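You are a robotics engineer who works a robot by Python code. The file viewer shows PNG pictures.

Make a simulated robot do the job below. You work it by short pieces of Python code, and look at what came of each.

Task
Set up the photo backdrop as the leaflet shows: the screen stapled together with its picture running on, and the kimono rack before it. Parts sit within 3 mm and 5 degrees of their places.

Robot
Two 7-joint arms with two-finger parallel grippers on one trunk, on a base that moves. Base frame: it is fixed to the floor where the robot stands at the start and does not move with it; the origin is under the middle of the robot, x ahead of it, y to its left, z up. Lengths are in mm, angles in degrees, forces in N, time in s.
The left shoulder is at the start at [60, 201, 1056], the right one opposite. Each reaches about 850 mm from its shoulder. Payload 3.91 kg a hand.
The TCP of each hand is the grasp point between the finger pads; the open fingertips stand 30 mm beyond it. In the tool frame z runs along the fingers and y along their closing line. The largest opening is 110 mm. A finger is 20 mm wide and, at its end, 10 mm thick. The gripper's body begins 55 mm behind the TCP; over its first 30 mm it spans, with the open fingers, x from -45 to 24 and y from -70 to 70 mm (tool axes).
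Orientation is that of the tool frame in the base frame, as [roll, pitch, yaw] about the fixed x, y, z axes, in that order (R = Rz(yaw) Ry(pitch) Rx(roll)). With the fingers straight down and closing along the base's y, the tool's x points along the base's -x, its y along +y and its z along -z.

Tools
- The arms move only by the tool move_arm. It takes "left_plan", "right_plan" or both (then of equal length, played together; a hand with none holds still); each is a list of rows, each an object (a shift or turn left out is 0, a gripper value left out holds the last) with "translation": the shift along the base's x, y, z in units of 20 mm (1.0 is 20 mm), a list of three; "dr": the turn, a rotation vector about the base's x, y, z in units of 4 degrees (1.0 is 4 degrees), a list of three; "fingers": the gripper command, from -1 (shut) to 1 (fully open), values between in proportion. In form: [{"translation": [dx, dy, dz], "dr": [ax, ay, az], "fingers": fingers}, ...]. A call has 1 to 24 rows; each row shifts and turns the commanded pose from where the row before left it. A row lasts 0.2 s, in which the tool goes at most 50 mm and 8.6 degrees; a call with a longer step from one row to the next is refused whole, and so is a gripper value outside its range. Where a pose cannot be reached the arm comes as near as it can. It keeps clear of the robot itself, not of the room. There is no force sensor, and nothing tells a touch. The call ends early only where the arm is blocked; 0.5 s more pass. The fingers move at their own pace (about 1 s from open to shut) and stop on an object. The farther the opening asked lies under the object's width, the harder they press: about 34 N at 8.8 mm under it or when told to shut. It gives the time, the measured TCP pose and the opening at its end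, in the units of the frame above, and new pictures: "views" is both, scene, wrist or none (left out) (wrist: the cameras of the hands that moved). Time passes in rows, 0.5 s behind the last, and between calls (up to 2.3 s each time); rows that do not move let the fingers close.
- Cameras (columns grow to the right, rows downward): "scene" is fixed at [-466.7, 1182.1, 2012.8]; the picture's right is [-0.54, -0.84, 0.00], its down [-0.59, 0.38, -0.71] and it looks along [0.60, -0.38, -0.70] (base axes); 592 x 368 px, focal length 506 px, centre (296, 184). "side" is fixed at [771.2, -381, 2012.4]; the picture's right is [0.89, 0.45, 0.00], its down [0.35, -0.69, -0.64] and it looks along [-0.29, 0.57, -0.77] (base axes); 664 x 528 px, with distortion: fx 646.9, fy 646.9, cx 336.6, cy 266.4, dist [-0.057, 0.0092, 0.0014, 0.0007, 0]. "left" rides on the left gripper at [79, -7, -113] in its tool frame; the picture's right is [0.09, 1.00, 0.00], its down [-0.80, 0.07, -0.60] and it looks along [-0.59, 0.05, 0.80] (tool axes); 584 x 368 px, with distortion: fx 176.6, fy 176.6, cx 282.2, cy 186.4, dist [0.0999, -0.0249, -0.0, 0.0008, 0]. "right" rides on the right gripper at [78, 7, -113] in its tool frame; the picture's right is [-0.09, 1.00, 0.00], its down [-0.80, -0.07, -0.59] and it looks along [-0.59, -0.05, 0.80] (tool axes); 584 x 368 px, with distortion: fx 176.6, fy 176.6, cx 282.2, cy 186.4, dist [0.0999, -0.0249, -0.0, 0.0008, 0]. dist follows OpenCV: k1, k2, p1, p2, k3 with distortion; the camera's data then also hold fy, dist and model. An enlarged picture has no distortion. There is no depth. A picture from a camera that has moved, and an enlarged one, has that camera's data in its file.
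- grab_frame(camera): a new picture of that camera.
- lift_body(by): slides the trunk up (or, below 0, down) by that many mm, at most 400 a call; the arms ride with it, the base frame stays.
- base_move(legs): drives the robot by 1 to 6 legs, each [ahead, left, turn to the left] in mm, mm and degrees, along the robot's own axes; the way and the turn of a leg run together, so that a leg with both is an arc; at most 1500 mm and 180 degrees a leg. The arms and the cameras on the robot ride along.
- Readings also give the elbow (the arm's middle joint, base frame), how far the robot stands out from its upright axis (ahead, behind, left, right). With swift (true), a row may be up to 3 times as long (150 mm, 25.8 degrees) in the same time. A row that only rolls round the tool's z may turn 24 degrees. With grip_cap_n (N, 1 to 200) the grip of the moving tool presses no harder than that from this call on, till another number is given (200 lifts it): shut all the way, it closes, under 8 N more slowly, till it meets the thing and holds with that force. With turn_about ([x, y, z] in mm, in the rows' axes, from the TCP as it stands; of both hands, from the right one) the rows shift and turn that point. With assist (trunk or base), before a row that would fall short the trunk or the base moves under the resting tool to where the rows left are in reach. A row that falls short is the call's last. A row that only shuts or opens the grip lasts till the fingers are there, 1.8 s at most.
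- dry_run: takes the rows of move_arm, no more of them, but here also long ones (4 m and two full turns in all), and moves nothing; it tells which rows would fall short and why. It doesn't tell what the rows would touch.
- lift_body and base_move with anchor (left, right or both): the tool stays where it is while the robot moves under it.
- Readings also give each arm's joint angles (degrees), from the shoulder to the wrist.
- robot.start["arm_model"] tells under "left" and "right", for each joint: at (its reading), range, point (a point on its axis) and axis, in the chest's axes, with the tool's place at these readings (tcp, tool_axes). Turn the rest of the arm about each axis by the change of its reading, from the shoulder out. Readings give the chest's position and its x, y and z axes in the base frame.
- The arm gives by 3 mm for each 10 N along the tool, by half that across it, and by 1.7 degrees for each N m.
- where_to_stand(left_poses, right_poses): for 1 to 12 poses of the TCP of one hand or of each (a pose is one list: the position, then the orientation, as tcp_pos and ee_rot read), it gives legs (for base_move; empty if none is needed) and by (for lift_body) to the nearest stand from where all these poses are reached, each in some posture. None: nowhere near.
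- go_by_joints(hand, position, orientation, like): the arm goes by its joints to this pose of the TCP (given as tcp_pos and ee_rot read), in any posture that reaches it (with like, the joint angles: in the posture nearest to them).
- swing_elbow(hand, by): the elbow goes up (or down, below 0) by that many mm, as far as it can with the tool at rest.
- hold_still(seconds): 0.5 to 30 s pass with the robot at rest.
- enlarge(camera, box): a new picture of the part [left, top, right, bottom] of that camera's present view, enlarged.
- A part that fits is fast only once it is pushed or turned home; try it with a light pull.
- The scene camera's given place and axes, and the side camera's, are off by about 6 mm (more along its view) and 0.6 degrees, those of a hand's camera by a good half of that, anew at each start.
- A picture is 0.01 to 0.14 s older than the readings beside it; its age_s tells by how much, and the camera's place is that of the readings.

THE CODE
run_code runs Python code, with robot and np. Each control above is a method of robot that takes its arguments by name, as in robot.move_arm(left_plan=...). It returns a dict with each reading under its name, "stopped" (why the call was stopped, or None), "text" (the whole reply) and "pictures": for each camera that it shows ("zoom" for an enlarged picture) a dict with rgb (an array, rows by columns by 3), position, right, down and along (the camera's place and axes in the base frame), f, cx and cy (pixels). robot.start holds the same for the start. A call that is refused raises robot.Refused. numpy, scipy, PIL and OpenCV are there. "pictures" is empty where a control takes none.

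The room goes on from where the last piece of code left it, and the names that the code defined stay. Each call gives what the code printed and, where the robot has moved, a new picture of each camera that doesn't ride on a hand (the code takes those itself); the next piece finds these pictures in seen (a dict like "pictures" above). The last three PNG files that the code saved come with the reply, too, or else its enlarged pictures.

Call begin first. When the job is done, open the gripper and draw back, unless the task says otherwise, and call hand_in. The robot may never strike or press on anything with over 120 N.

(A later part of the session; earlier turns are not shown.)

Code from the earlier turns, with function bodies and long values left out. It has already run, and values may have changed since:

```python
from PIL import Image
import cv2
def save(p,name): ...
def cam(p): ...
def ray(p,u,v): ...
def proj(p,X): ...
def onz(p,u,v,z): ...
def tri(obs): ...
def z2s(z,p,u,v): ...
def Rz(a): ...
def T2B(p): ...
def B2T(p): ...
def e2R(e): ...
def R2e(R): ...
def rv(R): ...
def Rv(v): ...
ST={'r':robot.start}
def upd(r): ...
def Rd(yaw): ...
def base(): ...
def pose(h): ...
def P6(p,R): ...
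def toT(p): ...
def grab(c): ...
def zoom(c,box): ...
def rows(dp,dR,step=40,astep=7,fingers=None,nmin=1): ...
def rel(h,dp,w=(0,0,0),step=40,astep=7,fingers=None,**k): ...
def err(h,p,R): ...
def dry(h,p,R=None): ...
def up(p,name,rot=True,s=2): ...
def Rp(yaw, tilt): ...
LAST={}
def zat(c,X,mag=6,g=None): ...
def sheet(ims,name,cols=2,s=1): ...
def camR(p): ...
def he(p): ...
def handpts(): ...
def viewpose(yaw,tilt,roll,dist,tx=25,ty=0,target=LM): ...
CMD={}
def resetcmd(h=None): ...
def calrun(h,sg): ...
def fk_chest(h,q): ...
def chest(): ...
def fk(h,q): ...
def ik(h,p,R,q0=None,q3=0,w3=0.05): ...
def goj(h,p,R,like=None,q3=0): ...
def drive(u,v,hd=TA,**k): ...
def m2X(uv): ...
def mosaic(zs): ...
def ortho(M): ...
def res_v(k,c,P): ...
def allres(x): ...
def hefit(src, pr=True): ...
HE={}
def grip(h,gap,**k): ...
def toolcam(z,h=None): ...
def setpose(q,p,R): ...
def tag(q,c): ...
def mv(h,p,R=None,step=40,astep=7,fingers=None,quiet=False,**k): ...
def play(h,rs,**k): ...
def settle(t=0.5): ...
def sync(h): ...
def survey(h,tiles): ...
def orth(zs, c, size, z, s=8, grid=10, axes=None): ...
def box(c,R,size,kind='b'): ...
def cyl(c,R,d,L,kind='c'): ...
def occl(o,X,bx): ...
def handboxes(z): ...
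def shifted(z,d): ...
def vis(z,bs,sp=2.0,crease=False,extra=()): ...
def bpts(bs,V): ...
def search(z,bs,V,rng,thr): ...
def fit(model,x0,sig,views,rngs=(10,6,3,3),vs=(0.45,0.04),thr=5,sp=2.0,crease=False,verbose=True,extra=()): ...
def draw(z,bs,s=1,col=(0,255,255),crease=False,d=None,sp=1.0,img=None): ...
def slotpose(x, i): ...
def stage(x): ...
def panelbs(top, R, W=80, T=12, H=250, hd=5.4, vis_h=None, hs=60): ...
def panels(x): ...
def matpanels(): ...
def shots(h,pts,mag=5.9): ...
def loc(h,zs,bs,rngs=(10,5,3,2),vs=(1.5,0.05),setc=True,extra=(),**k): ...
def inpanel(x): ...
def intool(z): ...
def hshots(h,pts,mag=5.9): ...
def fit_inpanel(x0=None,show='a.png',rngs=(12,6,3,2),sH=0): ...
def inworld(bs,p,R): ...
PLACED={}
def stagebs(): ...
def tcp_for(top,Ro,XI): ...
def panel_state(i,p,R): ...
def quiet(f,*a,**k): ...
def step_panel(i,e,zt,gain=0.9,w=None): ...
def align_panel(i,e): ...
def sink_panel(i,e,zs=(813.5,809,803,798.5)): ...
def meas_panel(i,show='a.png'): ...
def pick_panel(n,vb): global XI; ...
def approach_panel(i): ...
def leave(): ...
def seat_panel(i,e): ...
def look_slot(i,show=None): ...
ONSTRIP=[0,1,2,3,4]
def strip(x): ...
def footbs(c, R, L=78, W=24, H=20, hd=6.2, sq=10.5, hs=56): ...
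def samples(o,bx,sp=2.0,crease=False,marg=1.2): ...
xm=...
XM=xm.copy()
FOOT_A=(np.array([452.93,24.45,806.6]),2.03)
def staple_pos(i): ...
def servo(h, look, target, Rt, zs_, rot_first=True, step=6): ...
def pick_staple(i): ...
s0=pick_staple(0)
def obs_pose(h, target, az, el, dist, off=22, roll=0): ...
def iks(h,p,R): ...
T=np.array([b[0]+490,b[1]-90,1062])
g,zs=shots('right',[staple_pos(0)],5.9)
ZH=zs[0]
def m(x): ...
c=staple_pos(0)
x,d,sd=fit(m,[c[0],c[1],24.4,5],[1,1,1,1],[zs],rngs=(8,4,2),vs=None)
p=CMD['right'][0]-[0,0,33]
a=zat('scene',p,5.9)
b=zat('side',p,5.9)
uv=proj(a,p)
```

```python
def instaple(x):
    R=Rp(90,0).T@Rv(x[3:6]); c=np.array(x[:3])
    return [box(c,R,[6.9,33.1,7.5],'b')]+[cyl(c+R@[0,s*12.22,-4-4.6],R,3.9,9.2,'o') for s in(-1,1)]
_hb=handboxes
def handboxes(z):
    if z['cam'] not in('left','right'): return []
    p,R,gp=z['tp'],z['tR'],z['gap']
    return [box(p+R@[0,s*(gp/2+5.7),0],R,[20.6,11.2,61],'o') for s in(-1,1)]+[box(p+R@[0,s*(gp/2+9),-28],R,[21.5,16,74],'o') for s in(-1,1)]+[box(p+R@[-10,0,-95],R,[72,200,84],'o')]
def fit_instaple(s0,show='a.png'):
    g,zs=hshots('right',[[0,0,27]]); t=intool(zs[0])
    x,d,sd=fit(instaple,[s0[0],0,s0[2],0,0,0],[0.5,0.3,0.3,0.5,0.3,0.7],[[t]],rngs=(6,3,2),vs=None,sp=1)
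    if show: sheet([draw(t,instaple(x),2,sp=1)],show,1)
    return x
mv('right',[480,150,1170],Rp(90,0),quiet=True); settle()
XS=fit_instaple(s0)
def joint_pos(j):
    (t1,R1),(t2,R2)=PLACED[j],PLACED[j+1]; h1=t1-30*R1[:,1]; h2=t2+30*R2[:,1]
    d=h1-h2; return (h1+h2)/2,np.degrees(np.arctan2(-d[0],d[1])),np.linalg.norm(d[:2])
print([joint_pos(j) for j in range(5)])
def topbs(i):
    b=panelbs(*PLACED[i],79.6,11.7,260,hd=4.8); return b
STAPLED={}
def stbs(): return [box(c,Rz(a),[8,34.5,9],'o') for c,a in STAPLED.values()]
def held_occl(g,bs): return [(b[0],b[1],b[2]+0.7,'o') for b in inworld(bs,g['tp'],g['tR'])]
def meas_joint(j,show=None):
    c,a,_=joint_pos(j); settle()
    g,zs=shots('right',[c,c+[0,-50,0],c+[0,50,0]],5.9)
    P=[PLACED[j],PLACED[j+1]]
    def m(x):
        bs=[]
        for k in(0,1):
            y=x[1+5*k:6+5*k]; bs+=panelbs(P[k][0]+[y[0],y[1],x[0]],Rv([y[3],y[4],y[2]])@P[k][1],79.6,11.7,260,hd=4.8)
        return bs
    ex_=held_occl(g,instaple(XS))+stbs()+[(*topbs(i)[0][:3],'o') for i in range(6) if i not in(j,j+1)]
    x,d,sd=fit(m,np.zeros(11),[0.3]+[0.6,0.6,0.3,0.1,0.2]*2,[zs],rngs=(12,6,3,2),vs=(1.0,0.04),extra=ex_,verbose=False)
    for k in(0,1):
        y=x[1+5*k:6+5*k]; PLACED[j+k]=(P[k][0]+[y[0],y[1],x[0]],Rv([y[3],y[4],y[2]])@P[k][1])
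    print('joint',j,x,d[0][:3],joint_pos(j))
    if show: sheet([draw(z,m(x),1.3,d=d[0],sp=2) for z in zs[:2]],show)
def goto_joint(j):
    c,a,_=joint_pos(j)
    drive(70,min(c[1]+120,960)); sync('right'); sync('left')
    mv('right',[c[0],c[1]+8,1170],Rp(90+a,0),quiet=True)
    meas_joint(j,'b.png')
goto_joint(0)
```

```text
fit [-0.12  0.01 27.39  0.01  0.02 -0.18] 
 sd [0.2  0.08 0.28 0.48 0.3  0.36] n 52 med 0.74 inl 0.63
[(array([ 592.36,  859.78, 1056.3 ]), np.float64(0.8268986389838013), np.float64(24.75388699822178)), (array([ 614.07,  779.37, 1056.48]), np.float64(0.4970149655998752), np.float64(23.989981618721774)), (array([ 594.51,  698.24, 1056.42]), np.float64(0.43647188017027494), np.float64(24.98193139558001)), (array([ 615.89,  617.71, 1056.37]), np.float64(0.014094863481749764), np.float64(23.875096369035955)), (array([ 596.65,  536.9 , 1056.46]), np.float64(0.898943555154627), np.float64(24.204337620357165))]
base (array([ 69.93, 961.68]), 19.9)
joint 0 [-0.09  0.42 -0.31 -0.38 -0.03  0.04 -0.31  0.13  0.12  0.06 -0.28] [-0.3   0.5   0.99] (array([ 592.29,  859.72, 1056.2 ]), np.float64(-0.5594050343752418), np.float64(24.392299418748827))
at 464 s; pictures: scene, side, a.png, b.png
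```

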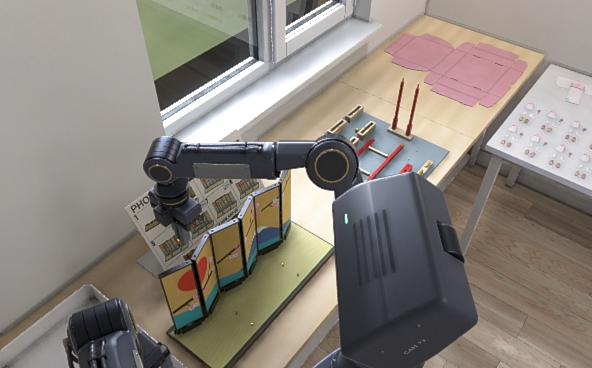

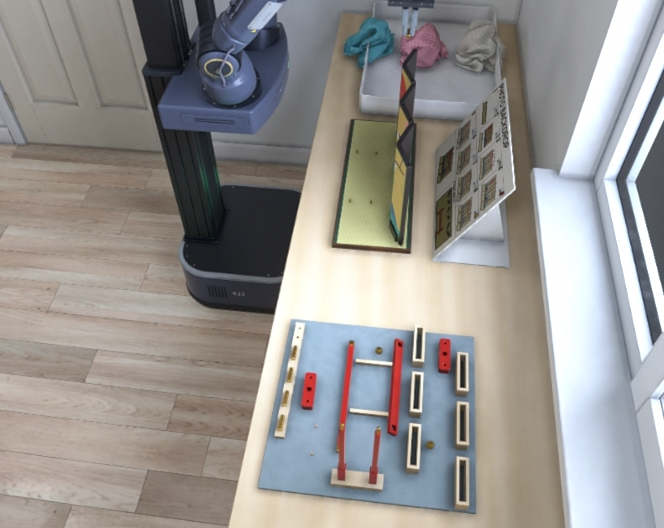

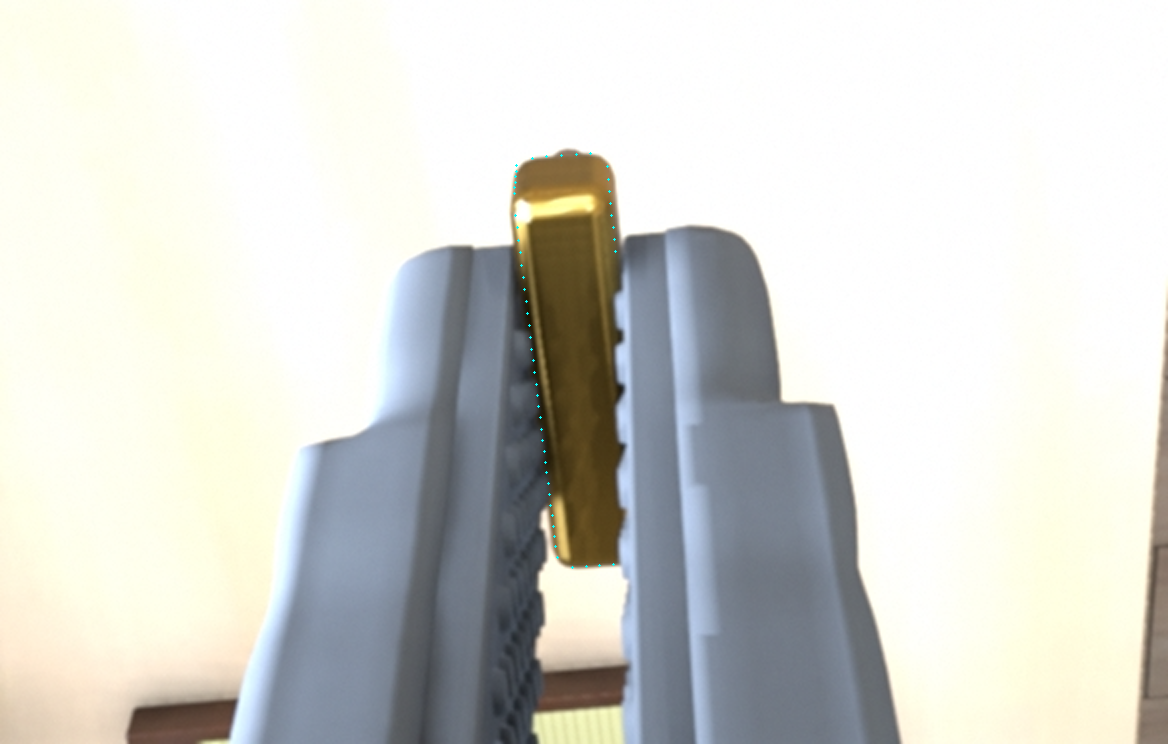

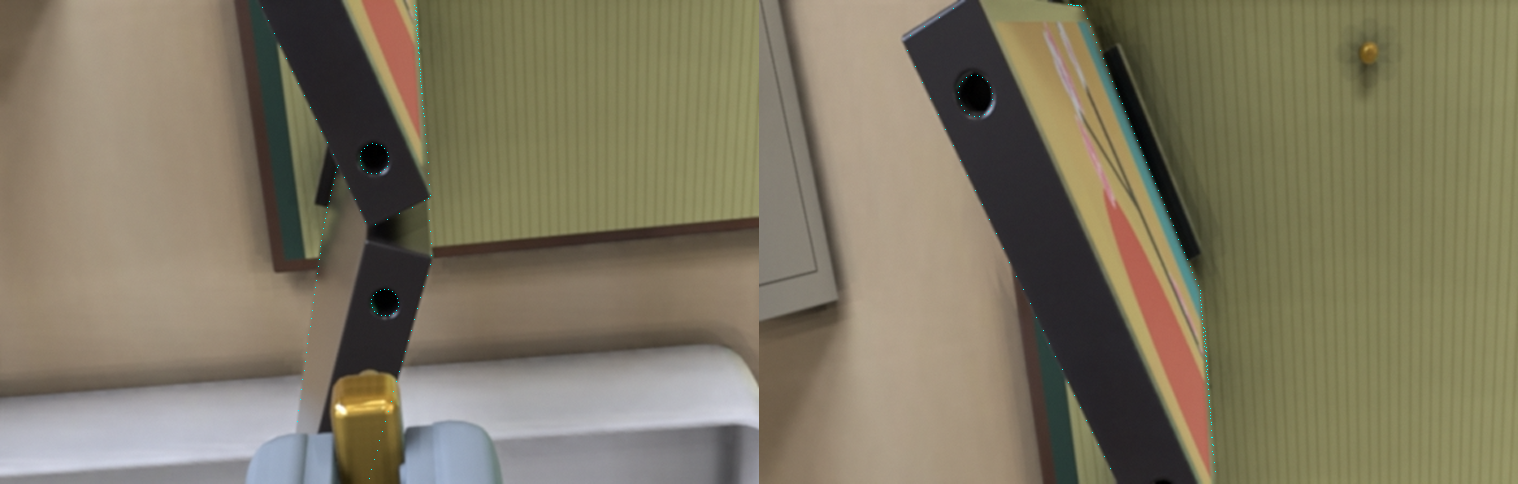

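```python
def look_joint(j,show=None):
    c,a,_=joint_pos(j); settle()
    g,zs=shots('right',[c+[0,-10,0],c+[(10 if j%2==0 else -10),-55,0]],5.5)
    bs=topbs(j+1)[:1]+topbs(j)[:1]+[(b[0],b[1],b[2]*[1.2,1.2,1],b[3]) for b in topbs(j+1)[1:]]
    ex_=held_occl(g,instaple(XS))+stbs()+[(*topbs(i)[0][:3],'o') for i in range(6) if i not in(j,j+1)]
    p,R=quiet(loc,'right',zs,bs,rngs=(14,7,3,2),vs=(1.0,0.04),extra=ex_,setc=False)
    b=inworld(instaple(XS),p,R)[0]; tip=b[0]-14*b[1][:,2]
    e=Rz(a).T@(tip-c); w=rv(Rz(a).T@b[1])
    if show: sheet([draw(z,bs,1.3,sp=2) for z in zs],show)
    return p,R,e,w
def step_gen(h,look,Ra,e,zt,gain=0.85,w=None,step=4):
    d=np.array([-gain*e[0],-gain*e[1],zt-e[2]]); d[:2]=np.clip(d[:2],-3,3)
    rel(h,Ra@d,w=(0,0,0) if w is None else Ra@w,step=step)
    p,R,e,w=look(); print('zt %.1f'%zt,'e',e,'w',w); return p,R,e,w
def hover_staple(j):
    c,a,_=joint_pos(j); Ri=Rp(90,0).T@Rv(XS[3:6]); Rt=Rz(a)@Ri.T
    mv('right',c+[0,0,14+20]-Rt@XS[:3],Rt,step=20,quiet=True)
    lk=lambda:look_joint(j); p,R,e,w=lk(); print(e,w)
    p,R,e,w=step_gen('right',lk,Rz(a),e,10,1.0,w=-0.55*w)
    for k in range(10):
        p,R,e,w=step_gen('right',lk,Rz(a),e,max(1.2,e[2]-(4 if e[2]>7 else 1.7)))
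        if e[2]<2.2 and np.hypot(*e[:2])<0.4: break
    else: raise RuntimeError('not aligned')
    return p,R,e,w
p,R,e,w=hover_staple(0)
look_joint(0,'a.png'); c,a,_=joint_pos(0)
up(zat('scene',c,5.9),'b.png')
```

```text
[-1.14 -1.01 22.31] [0.13 0.02 0.03]
zt 10.0 e [0.05 0.17 8.47] w [0.09 0.04 0.04]
zt 4.5 e [0.19 0.23 5.06] w [0.12 0.05 0.06]
zt 3.4 e [ 0.52 -0.1   3.2 ] w [0.14 0.02 0.05]
zt 1.5 e [-0.74 -0.24  1.99] w [0.13 0.03 0.07]
zt 1.2 e [-0.15  0.9   0.96] w [0.12 0.02 0.04]
zt 1.2 e [ 0.68 -0.2   1.52] w [0.12 0.   0.03]
zt 1.2 e [-0.34 -0.34  1.43] w [0.12 0.02 0.07]
zt 1.2 e [-0.2  -0.69  1.46] w [0.1  0.03 0.04]
zt 1.2 e [0.57 0.52 0.61] w [0.11 0.04 0.05]
zt 1.2 e [-0.71  0.28  1.67] w [0.12 0.01 0.05]
zt 1.2 e [-0.01 -0.25  1.  ] w [0.12 0.01 0.03]
at 478 s; pictures: scene, side, a.png, b.png
```

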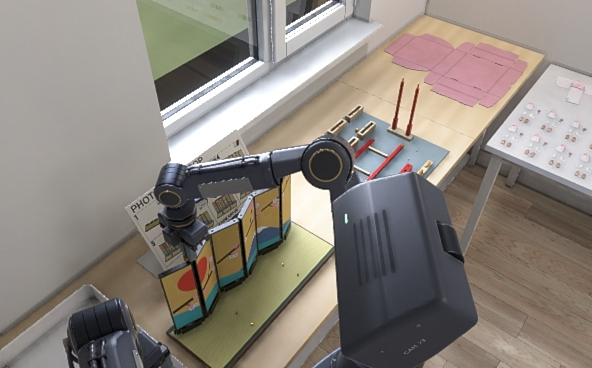

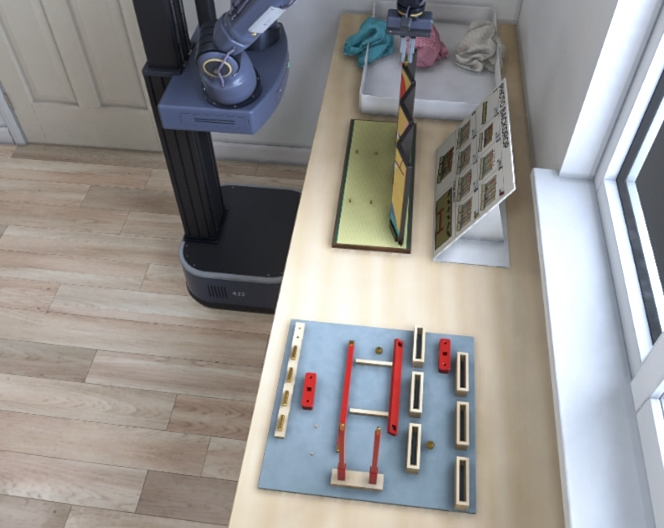

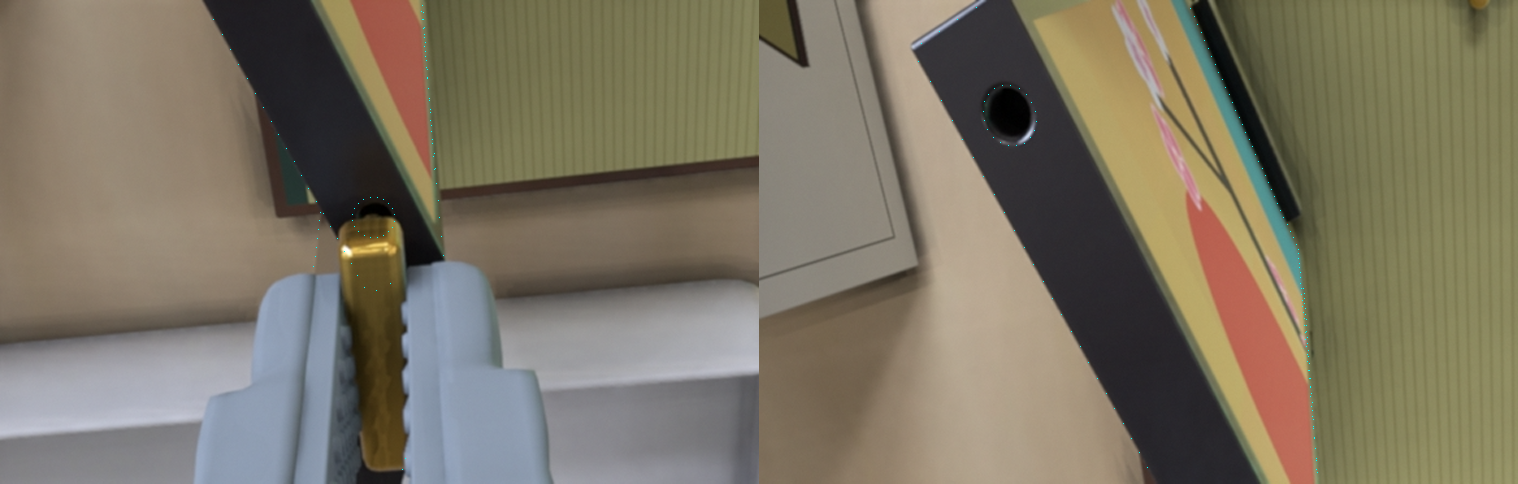

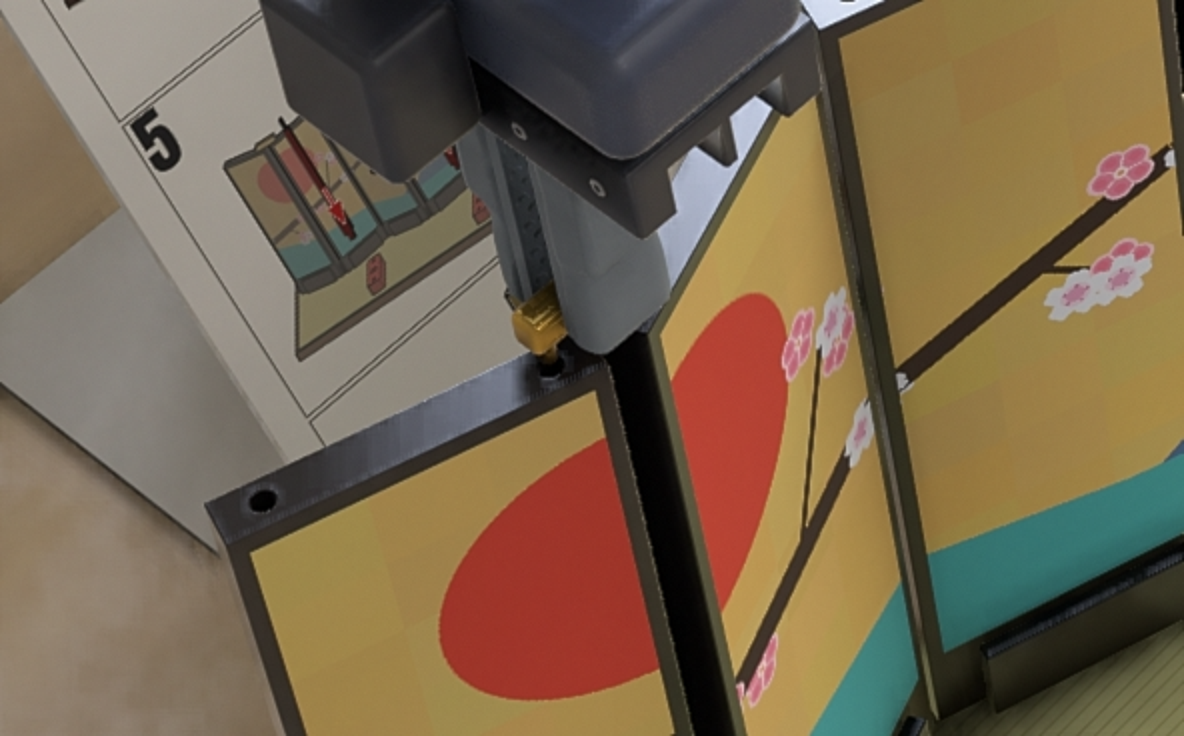

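```python
lk=lambda:look_joint(0)
for zt in(-1.8,-4.5,-7.5):
    p,R,e,w=step_gen('right',lk,Rz(a),e,zt,gain=0.3)
    if e[2]>zt+1.5: break
look_joint(0,'a.png')
up(zat('scene',c,5.9),'b.png')
```

```text
zt -1.8 e [ 0.35 -0.53 -2.1 ] w [0.07 0.03 0.03]
zt -4.5 e [ 0.06 -0.05 -5.08] w [0.16 0.08 0.09]
zt -7.5 e [ 0.4  -0.14 -7.06] w [0.15 0.05 0.05]
at 482 s; pictures: scene, side, a.png, b.png
```

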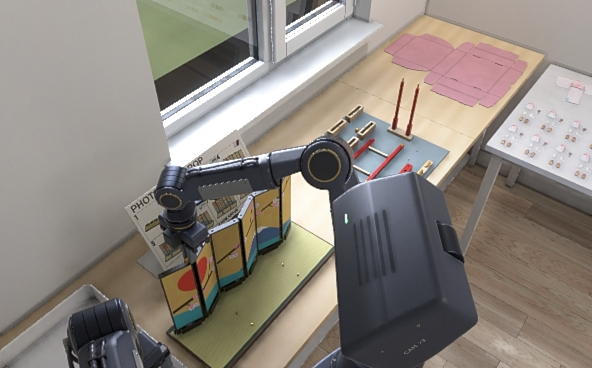

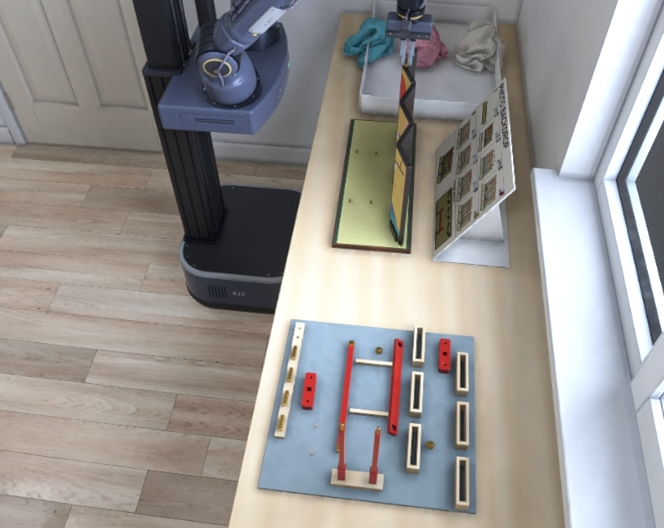

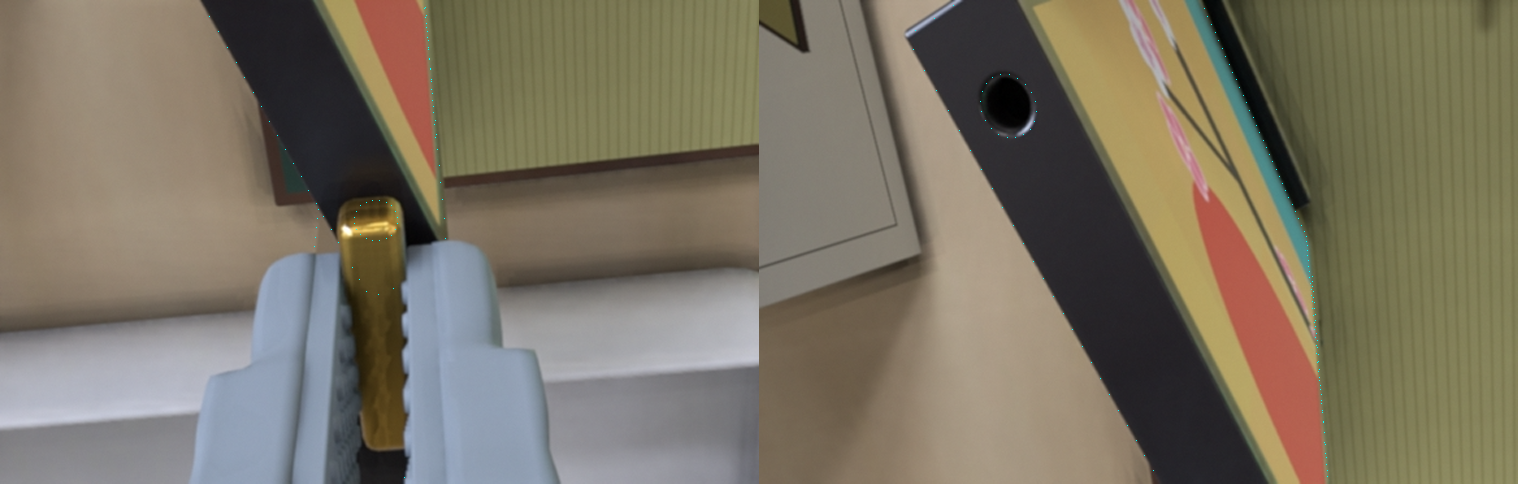

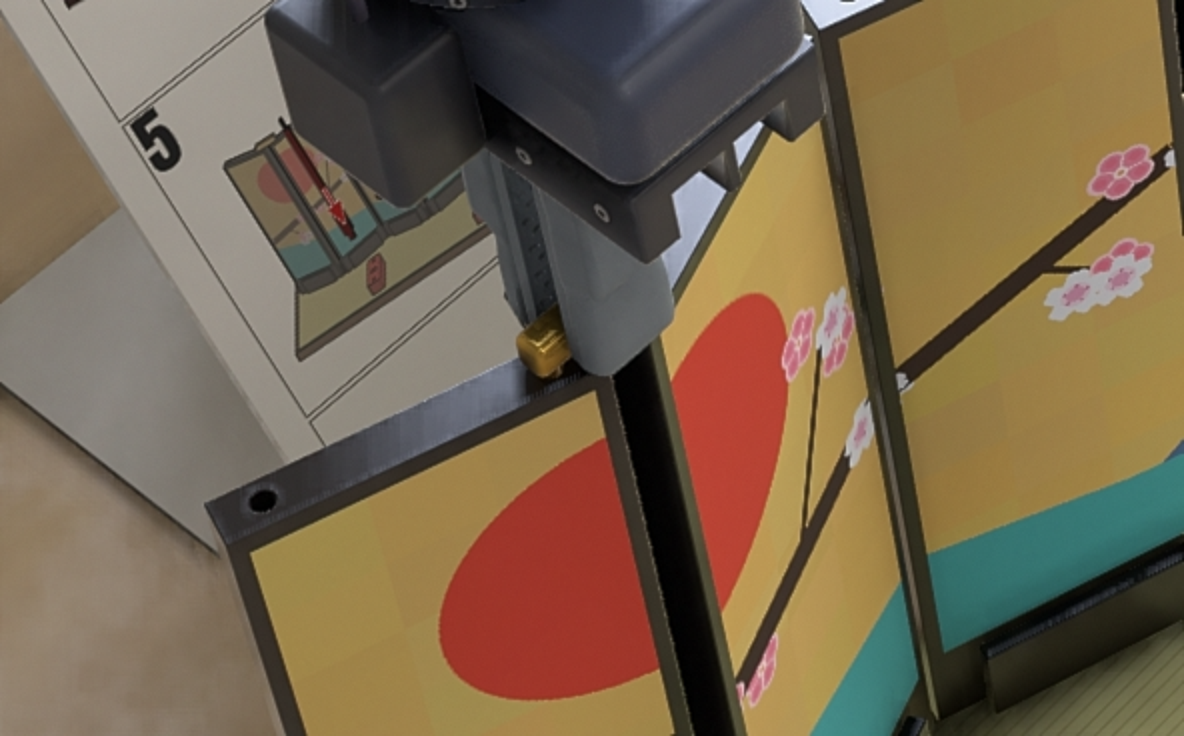

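```python
p,R,e,w=step_gen('right',lk,Rz(a),e,-10,gain=0.3)
for k in range(3):
    rel('right',[0,0,-1.2]); p,R,e,w=lk(); print('push',e,w)
print(fit_instaple(XS,show=None))
z1=zat('scene',c,5.9)
rel('right',[0,0,3.6],step=2); p,R,e,w=lk(); print('relax',e,w)
rel('right',[0,0,2.5],step=2); p,R,e,w=lk(); print('pull',e,w)
z2=zat('scene',c,5.9); sheet([z1,z2],'a.png',2,1.3)
```

```text
zt -10.0 e [-0.31  0.21 -7.28] w [ 0.05 -0.07  0.09]
push [ 0.06  0.33 -8.69] [ 0.04 -0.08  0.08]
push [ 0.35  0.5  -9.89] [ 0.02 -0.07  0.04]
push [ 0.34  0.51 -9.84] [-0.01 -0.1   0.04]
fit [-0.   -0.07 27.39  0.04 -0.01  0.48] 
 sd [0.19 0.07 0.29 0.49 0.3  0.31] n 53 med 0.67 inl 0.72
[-0.   -0.07 27.39  0.04 -0.01  0.48]
relax [ 0.35  0.51 -9.89] [-0.01  0.    0.04]
pull [-0.01  0.05 -7.28] [ 0.06 -0.01  0.03]
at 488 s; pictures: scene, side, a.png
```

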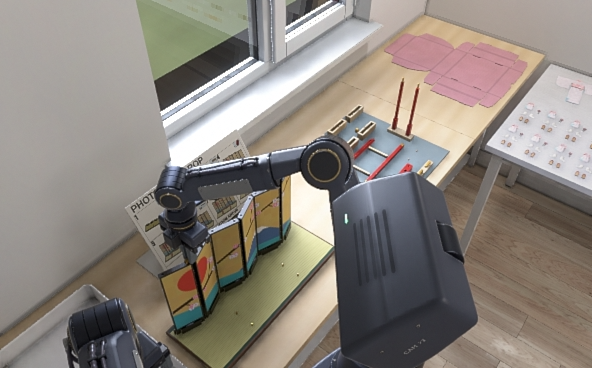

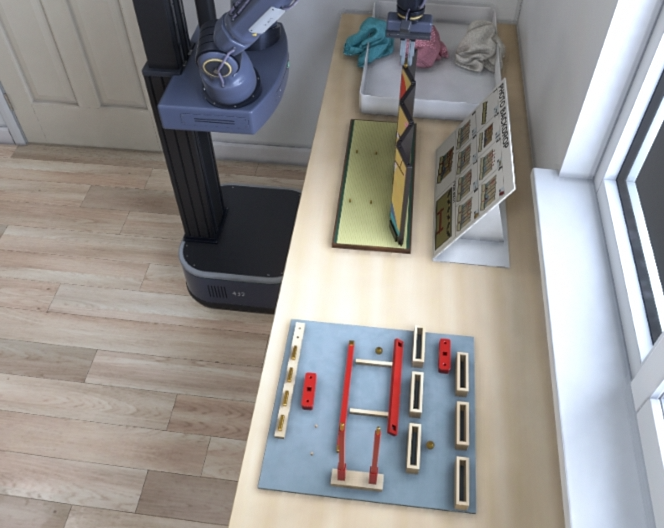

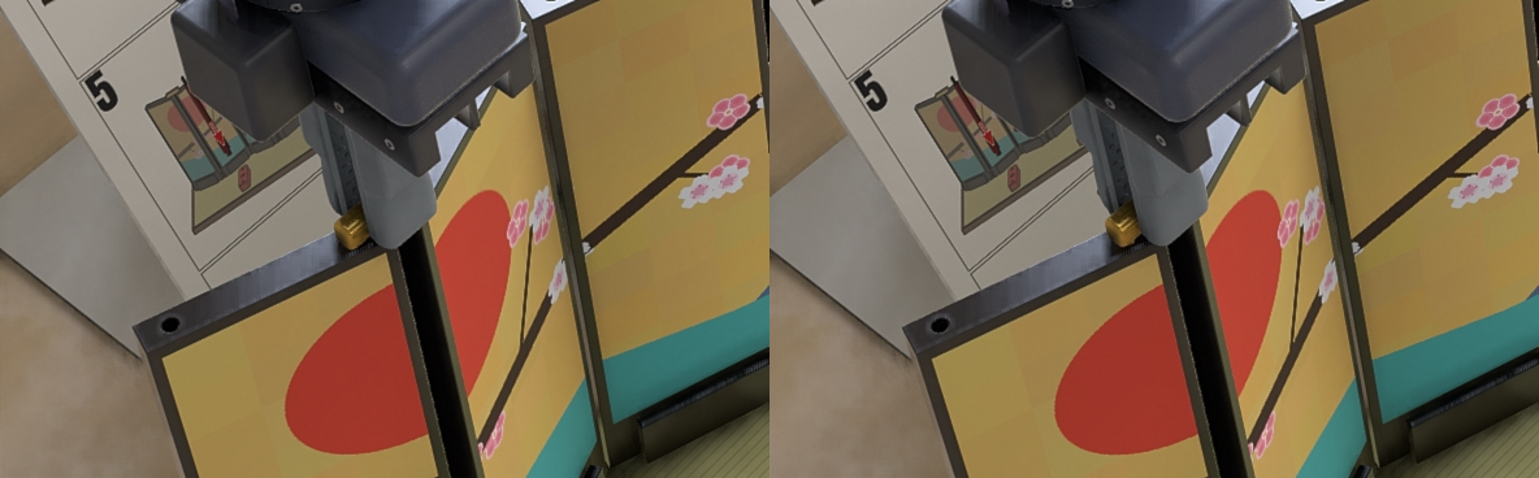

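```python
def track(za,zb,uv,r=14,s=10):
    x,y=[int(round(t)) for t in uv]; A=za['rgb'].astype(np.float32); B=zb['rgb'].astype(np.float32)
    m=cv2.matchTemplate(B[y-r-s:y+r+s+1,x-r-s:x+r+s+1],A[y-r:y+r+1,x-r:x+r+1],cv2.TM_CCOEFF_NORMED)
    iy,ix=np.unravel_index(m[1:-1,1:-1].argmax(),(2*s-1,2*s-1)); iy+=1; ix+=1
    sx=0.5*(m[iy,ix-1]-m[iy,ix+1])/(m[iy,ix-1]-2*m[iy,ix]+m[iy,ix+1]); sy=0.5*(m[iy-1,ix]-m[iy+1,ix])/(m[iy-1,ix]-2*m[iy,ix]+m[iy+1,ix])
    return np.array([ix-s+sx,iy-s+sy])
print('px per mm up',proj(z1,c+[0,0,1])-proj(z1,c))
def rep(z): return 'staple',track(z1,z,(270,172),8),'hand',track(z1,z,(290,105),20),'panel',track(z1,z,(130,250),14)
print(*rep(z2),pose('right')[0])
for k in range(6):
    rel('right',[0,0,-1.0]); p,R,e,w=lk(); z=zat('scene',c,5.9); print(k,e,*rep(z),pose('right')[0][2])
```

```text
px per mm up [-0.37 -1.52]
staple [ 1.15 -2.06] hand [ 1.57 -2.82] panel [0.44 0.42] [ 593.74  861.16 1088.2 ]
0 [-0.04  0.34 -8.45] staple [ 1.57 -0.18] hand [ 0.93 -0.78] panel [0.45 0.42] 1086.6999999999998
1 [ 0.12  0.32 -8.81] staple [ 1.02 -0.11] hand [ 0.94 -0.92] panel [-0.14  0.57] 1086.6999999999998
2 [ 0.11  0.32 -8.78] staple [ 0.42 -0.06] hand [ 0.3  -1.12] panel [-0.16  0.57] 1086.5999999999997
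3 [ 0.14  0.26 -8.81] staple [ 0.84 -0.28] hand [ 0.56 -0.52] panel [-0.06  0.56] 1086.5999999999997
4 [ 0.14  0.25 -8.81] staple [1.29 0.16] hand [ 1.35 -0.16] panel [0.51 0.78] 1086.5999999999997
5 [ 0.28  0.34 -9.34] staple [ 0.77 -0.98] hand [ 0.09 -0.93] panel [-0.11  0.14] 1086.5999999999997
at 494 s; pictures: scene, side, 1653_zoom.png, 1654_zoom.png, 1656_zoom.png
```

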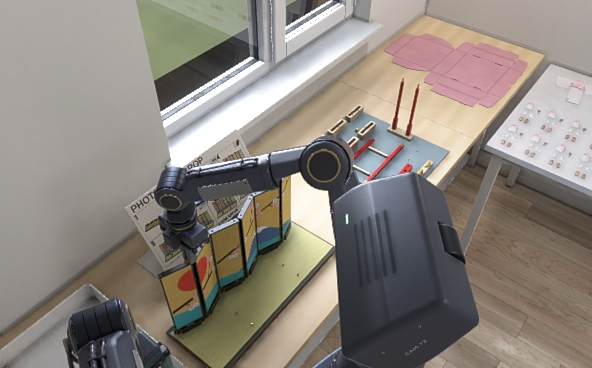

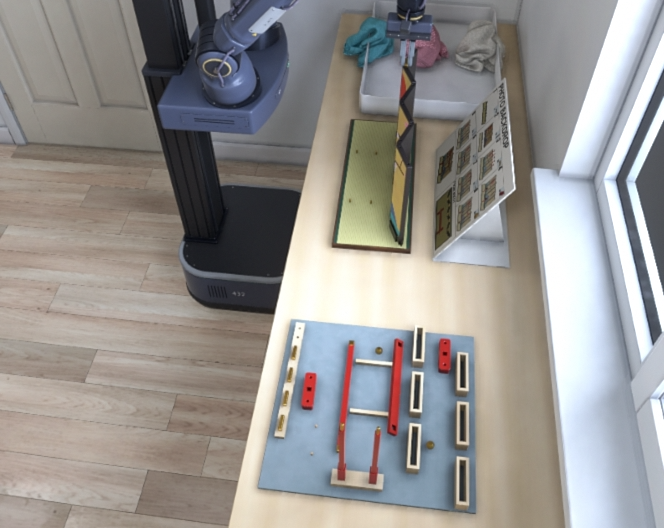

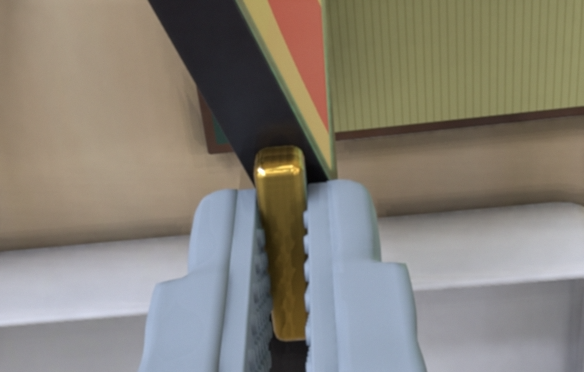

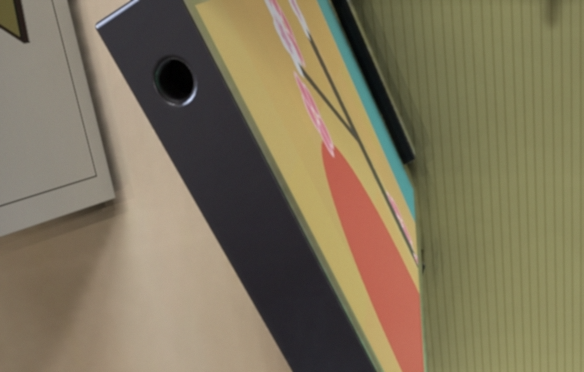

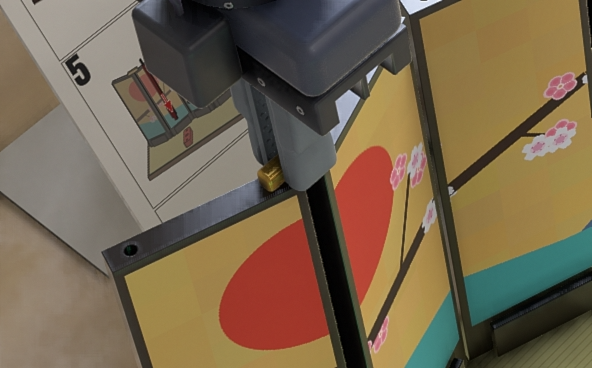

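```python
rel('right',[0,0,3.8],step=2); print(pose('right')[0]); print(grip('right',22)); rel('right',[0,0,30],step=10)
STAPLED[0]=(c+[0,0,4],a); sync('right')
mv('right',[540,850,1160],Rp(45,0),quiet=True); grip('right',80)
mv('right',[505,852,1125],Rp(0,32)); settle()
g,zs=shots('right',[c+[0,0,4]],5.9); Image.fromarray(zs[0]['rgb'][::-1,::-1]).resize((1168,744),Image.BICUBIC).save('a.png')
```

```text
[ 594.37  859.97 1086.6 ]
21.8
right at [ 504.82  851.92 1125.6 ] err [-0.18 -0.08  0.6 ] [ 0.  -0.  -0.3] q [-24.  12.   5. 120. -54.  40.  64.]
at 502 s; pictures: scene, side, a.png
```

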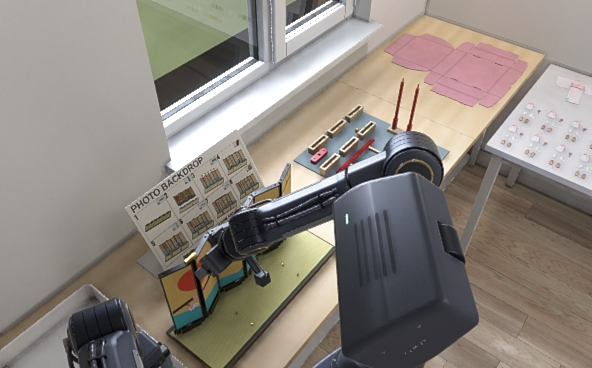

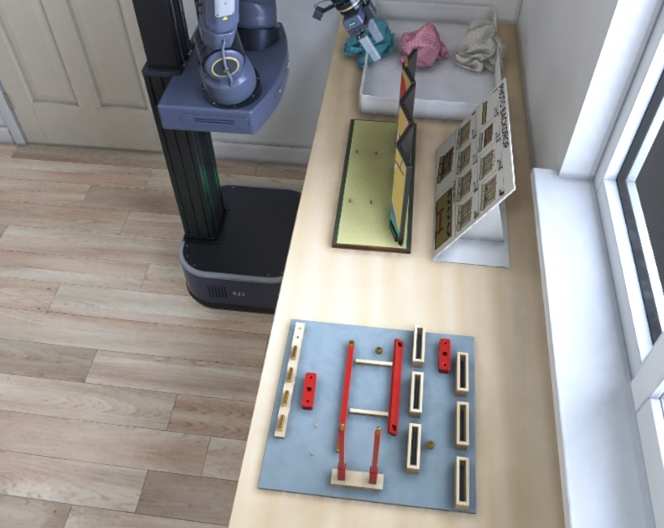

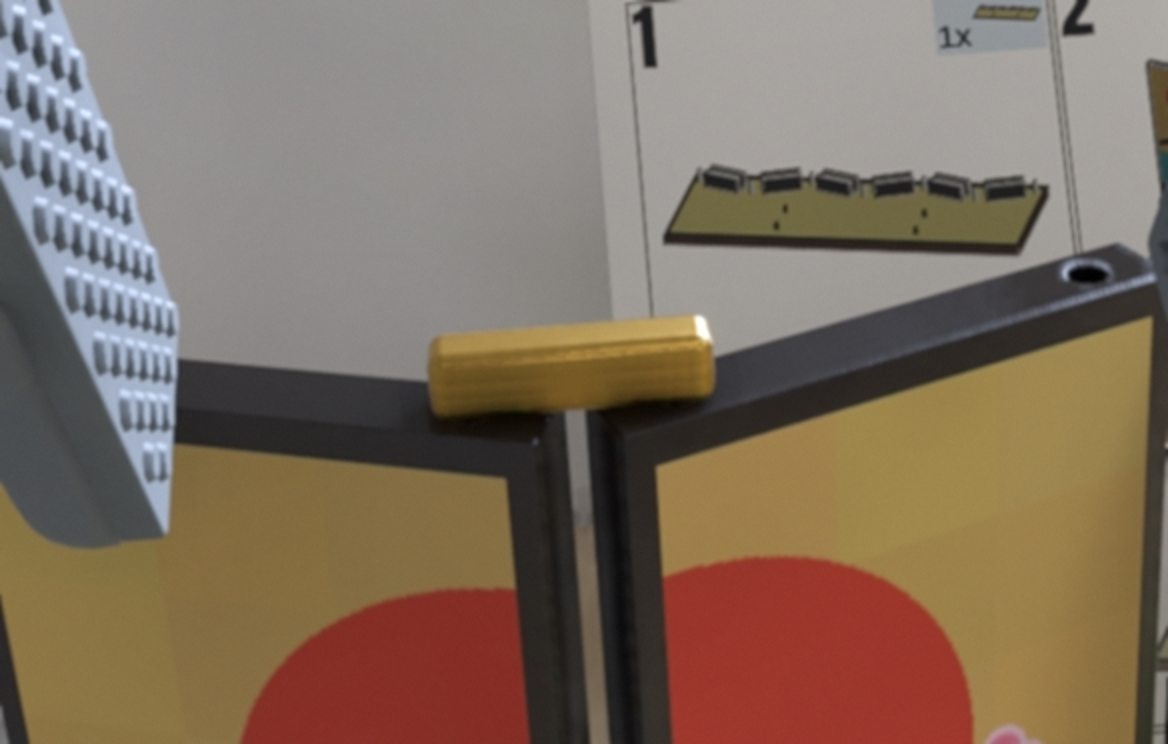

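```python
def push_home(h,lim=4,step=1.2,need=2.0):
    # step down until the reading lags the command by `need` mm, then ease off
    z0=pose(h)[0][2]; s=0
    for k in range(lim+3):
        rel(h,[0,0,-step]); settle(); s+=step; lag=s-(z0-pose(h)[0][2]); print('  push %.1f lag %.1f'%(s,lag))
        if lag>=need: break
    else: raise RuntimeError('no stop found')
    rel(h,[0,0,lag-0.7]); return z0-pose(h)[0][2]
def fetch_staple(i,j):
    global XS
    drive(15,staple_pos(i)[1]+150); sync('right'); sync('left')
    s0=pick_staple(i); print(s0)
    p=CMD['right'][0]; mv('right',[440,p[1],1000],quiet=True); mv('right',[450,p[1],1170],Rp(90,0),quiet=True); settle()
    XS=fit_instaple(s0,show=None)
    goto_joint(j); return hover_staple(j)
def set_staple(j,e):
    c,a,_=joint_pos(j); lk=lambda:look_joint(j)
    for zt in(-1.8,-4.5,-7.2):
        z0=pose('right')[0][2]; dz=zt-e[2]
        p,R,e,w=step_gen('right',lk,Rz(a),e,zt,gain=0.3)
        lag=pose('right')[0][2]-z0-dz
        if lag>1.6 and zt>-7: raise RuntimeError('held up %.1f'%lag)
    d=push_home('right'); p,R,e,w=lk(); print('final',e,pose('right')[0])
    if e[2]>-8: raise RuntimeError('not home')
    CMD['right']=[p,R]; grip('right',22); rel('right',[0,0,30],step=10); STAPLED[j]=(c+[0,0,4],a)
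    settle(); g,zs=shots('right',[c],5.9); sheet([zs[0],zat('scene',c,5.9)],'c.png',2,1.3)
    leave()
mv('right',[490,830,1170],Rp(0,0),quiet=True); mv('right',[490,810,1170],Rp(90,0))
p,R,e,w=fetch_staple(1,1)
set_staple(1,e)
```

```text
right at [ 490.26  810.18 1169.8 ] err [ 0.26  0.18 -0.2 ] [ 0.   0.4 -0.2] q [ -4.  17.  19.  96. -24.  78. -59.]
base (array([ 14.61, 255.62]), 20.1)
  e [-0.17  0.43  0.71] [ 0.16  0.09 -0.16]
  e [ 0.32  0.57 -0.52] [-0.19 -0.14  0.29]
  e [-0.19 -0.65 -0.27] [-0.2  -0.13  0.3 ]
  e [0.05 0.38 0.1 ] [-0.15 -0.11  0.33]
gap 6.7
[ 0.38  0.05 27.82]
fit [ 0.15  0.04 27.78  0.01  0.02 -0.27] 
 sd [0.2  0.08 0.28 0.48 0.3  0.34] n 52 med 0.77 inl 0.63
base (array([ 75.23, 904.31]), 20.2)
joint 1 [-0.03  0.02 -0.06  0.02  0.02 -0.02 -0.1  -0.17 -0.18 -0.01 -0.1 ] [0.22 0.66 0.29] (array([ 613.95,  779.32, 1056.42]), np.float64(1.0084922223557646), np.float64(24.292658636975034))
[-0.48  1.07 18.98] [0.05 0.03 0.06]
zt 10.0 e [ 0.01 -0.29 10.41] w [ 0.08 -0.    0.05]
zt 6.4 e [-0.09 -0.27  6.87] w [0.07 0.03 0.08]
zt 5.2 e [-0.3   0.25  5.34] w [0.05 0.07 0.04]
zt 3.6 e [-0.04 -0.06  3.33] w [0.04 0.02 0.06]
zt 1.6 e [0.08 0.03 2.32] w [0.06 0.03 0.06]
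zt 1.2 e [0.28 0.02 0.86] w [0.04 0.02 0.06]
zt -1.8 e [-0.09  0.54 -2.29] w [0.03 0.01 0.05]
zt -4.5 e [ 0.19  0.02 -3.9 ] w [0.01 0.01 0.07]
zt -7.2 e [ 0.54 -0.09 -7.01] w [0.05 0.06 0.05]
  push 1.2 lag -0.3
  push 2.4 lag -0.1
  push 3.6 lag 0.9
  push 4.8 lag 2.4
final [ 0.23  0.03 -9.05] [ 614.58  781.   1088.7 ]
at 556 s; pictures: scene, side, a.png, b.png, c.png
```

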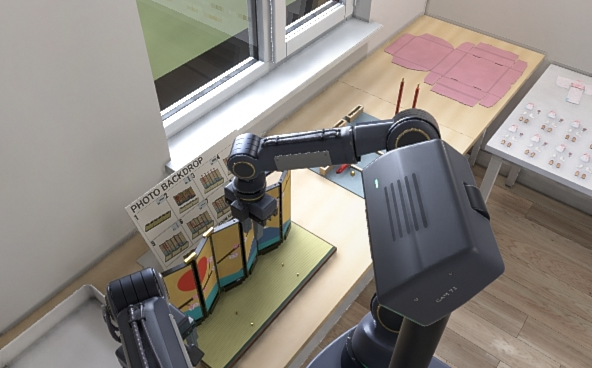

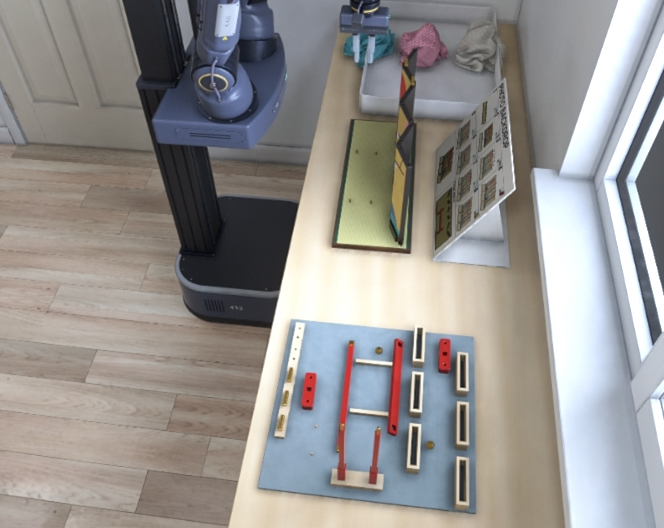

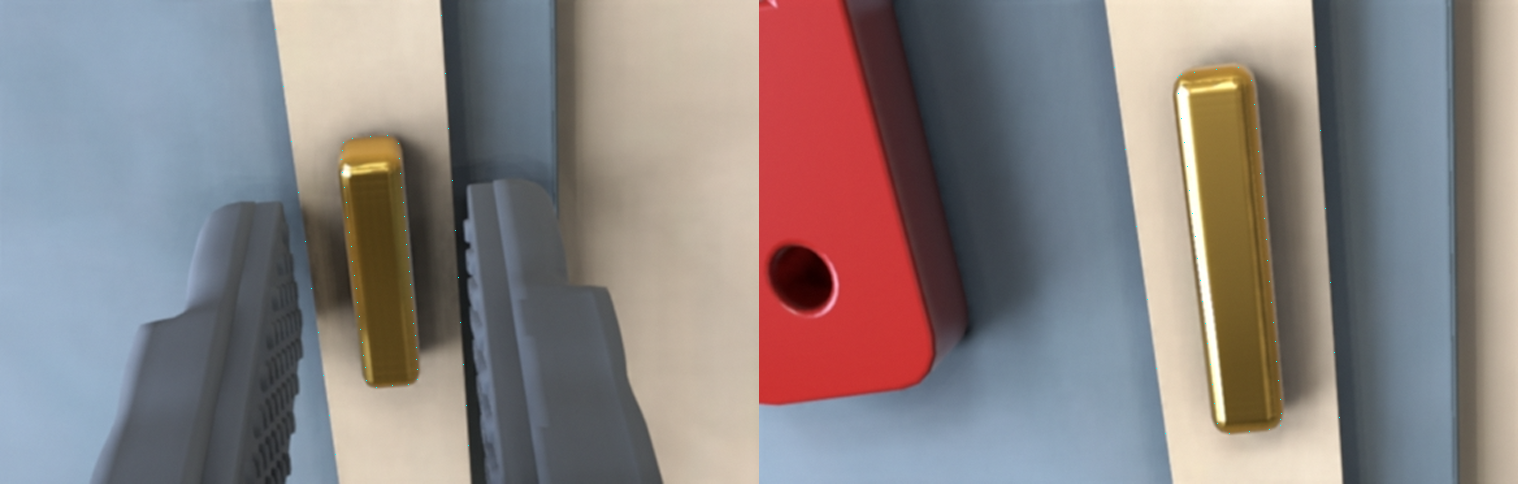

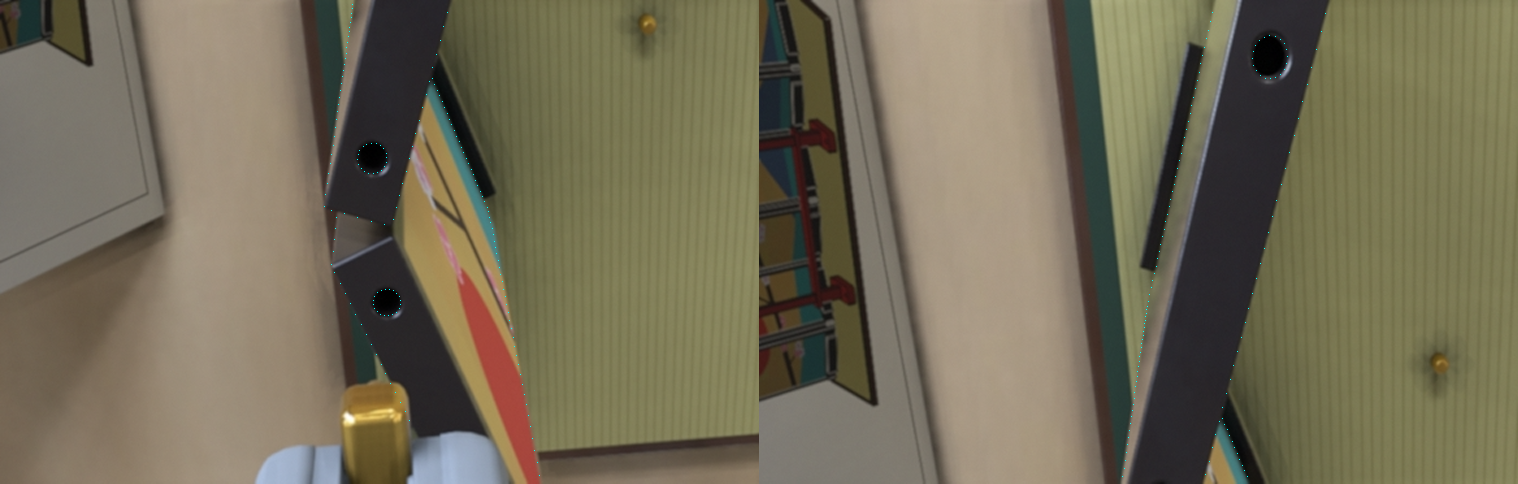

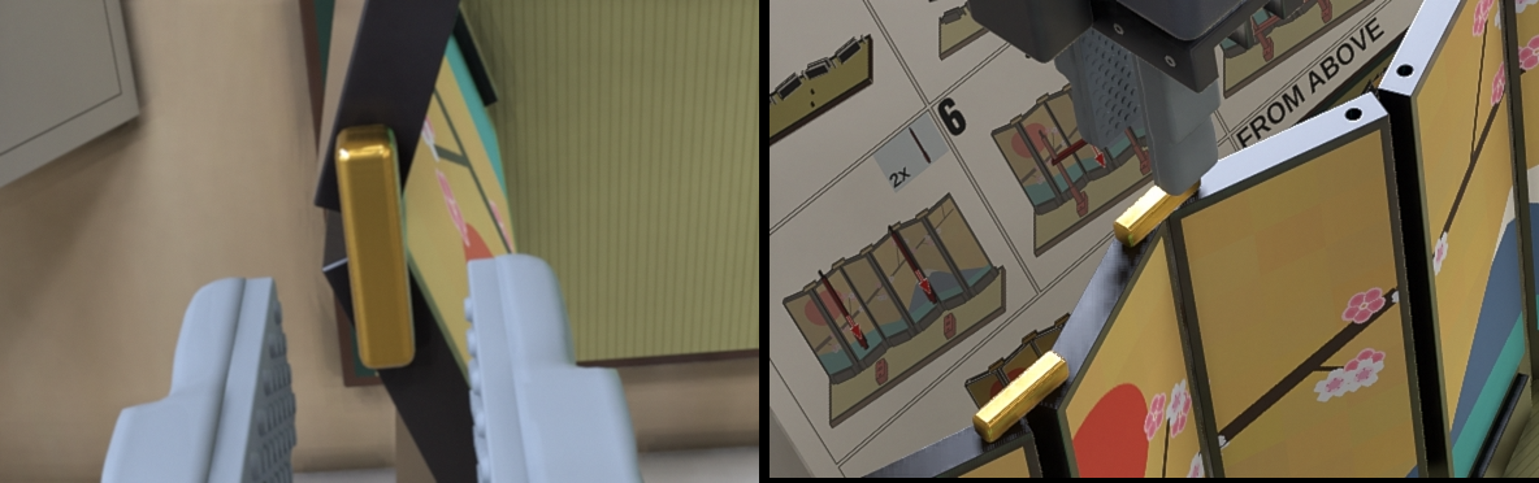

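```python
p,R,e,w=fetch_staple(2,2)
set_staple(2,e)
import os
for f in('a.png','b.png'): os.remove(f)
```

```text
base (array([ 16.44, 206.85]), 21.0)
  e [0.52 0.11 0.12] [-0.03  0.01 -0.17]
  e [0.29 0.1  0.24] [-0.03 -0.01 -0.15]
  e [-0.05 -0.21 -0.1 ] [-0.04  0.01 -0.14]
  e [ 0.1   0.41 -0.47] [-0.04 -0.   -0.19]
gap 6.8
[ 0.41  0.1  27.26]
fit [-0.21 -0.01 27.12  0.05  0.01 -0.05] 
 sd [0.23 0.08 0.28 0.49 0.3  0.36] n 50 med 0.77 inl 0.68
base (array([ 69.38, 819.81]), 20.0)
joint 2 [-0.03  0.24 -0.29 -0.    0.02  0.08 -0.38  0.01 -0.04 -0.1  -0.16] [0.39 0.78 0.29] (array([ 594.36,  698.03, 1056.34]), np.float64(-0.5263853761519027), np.float64(24.52979912806675))
[ 0.89  1.68 22.84] [-0.16  0.09  0.23]
zt 10.0 e [-0.85 -1.32 11.02] w [-0.13  0.15  0.21]
zt 7.0 e [ 0.08 -0.44  6.67] w [-0.19  0.09  0.25]
zt 5.0 e [-0.35  0.33  5.63] w [-0.11  0.11  0.22]
zt 3.9 e [ 0.17 -0.03  3.03] w [-0.11  0.11  0.25]
zt 1.3 e [0.27 0.28 1.03] w [-0.19  0.14  0.23]
zt -1.8 e [-0.43 -0.75 -0.82] w [-0.1   0.11  0.19]
zt -4.5 e [-0.23 -0.13 -4.57] w [-0.15  0.1   0.21]
zt -7.2 e [ 0.13 -0.14 -7.94] w [-0.14  0.13  0.25]
  push 1.2 lag 1.1
  push 2.4 lag 2.3
final [ 0.05  0.15 -7.93] [ 595.37  697.22 1085.9 ]
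Traceback (most recent call last):
  File "code66", line 3, in <module>
    set_staple(2,e)
    ~~~~~~~~~~^^^^^
  File "code65", line 25, in set_staple
    if e[2]>-8: raise RuntimeError('not home')
                ^^^^^^^^^^^^^^^^^^^^^^^^^^^^^^
RuntimeError: not home
at 597 s; pictures: scene, side, a.png, b.png
```

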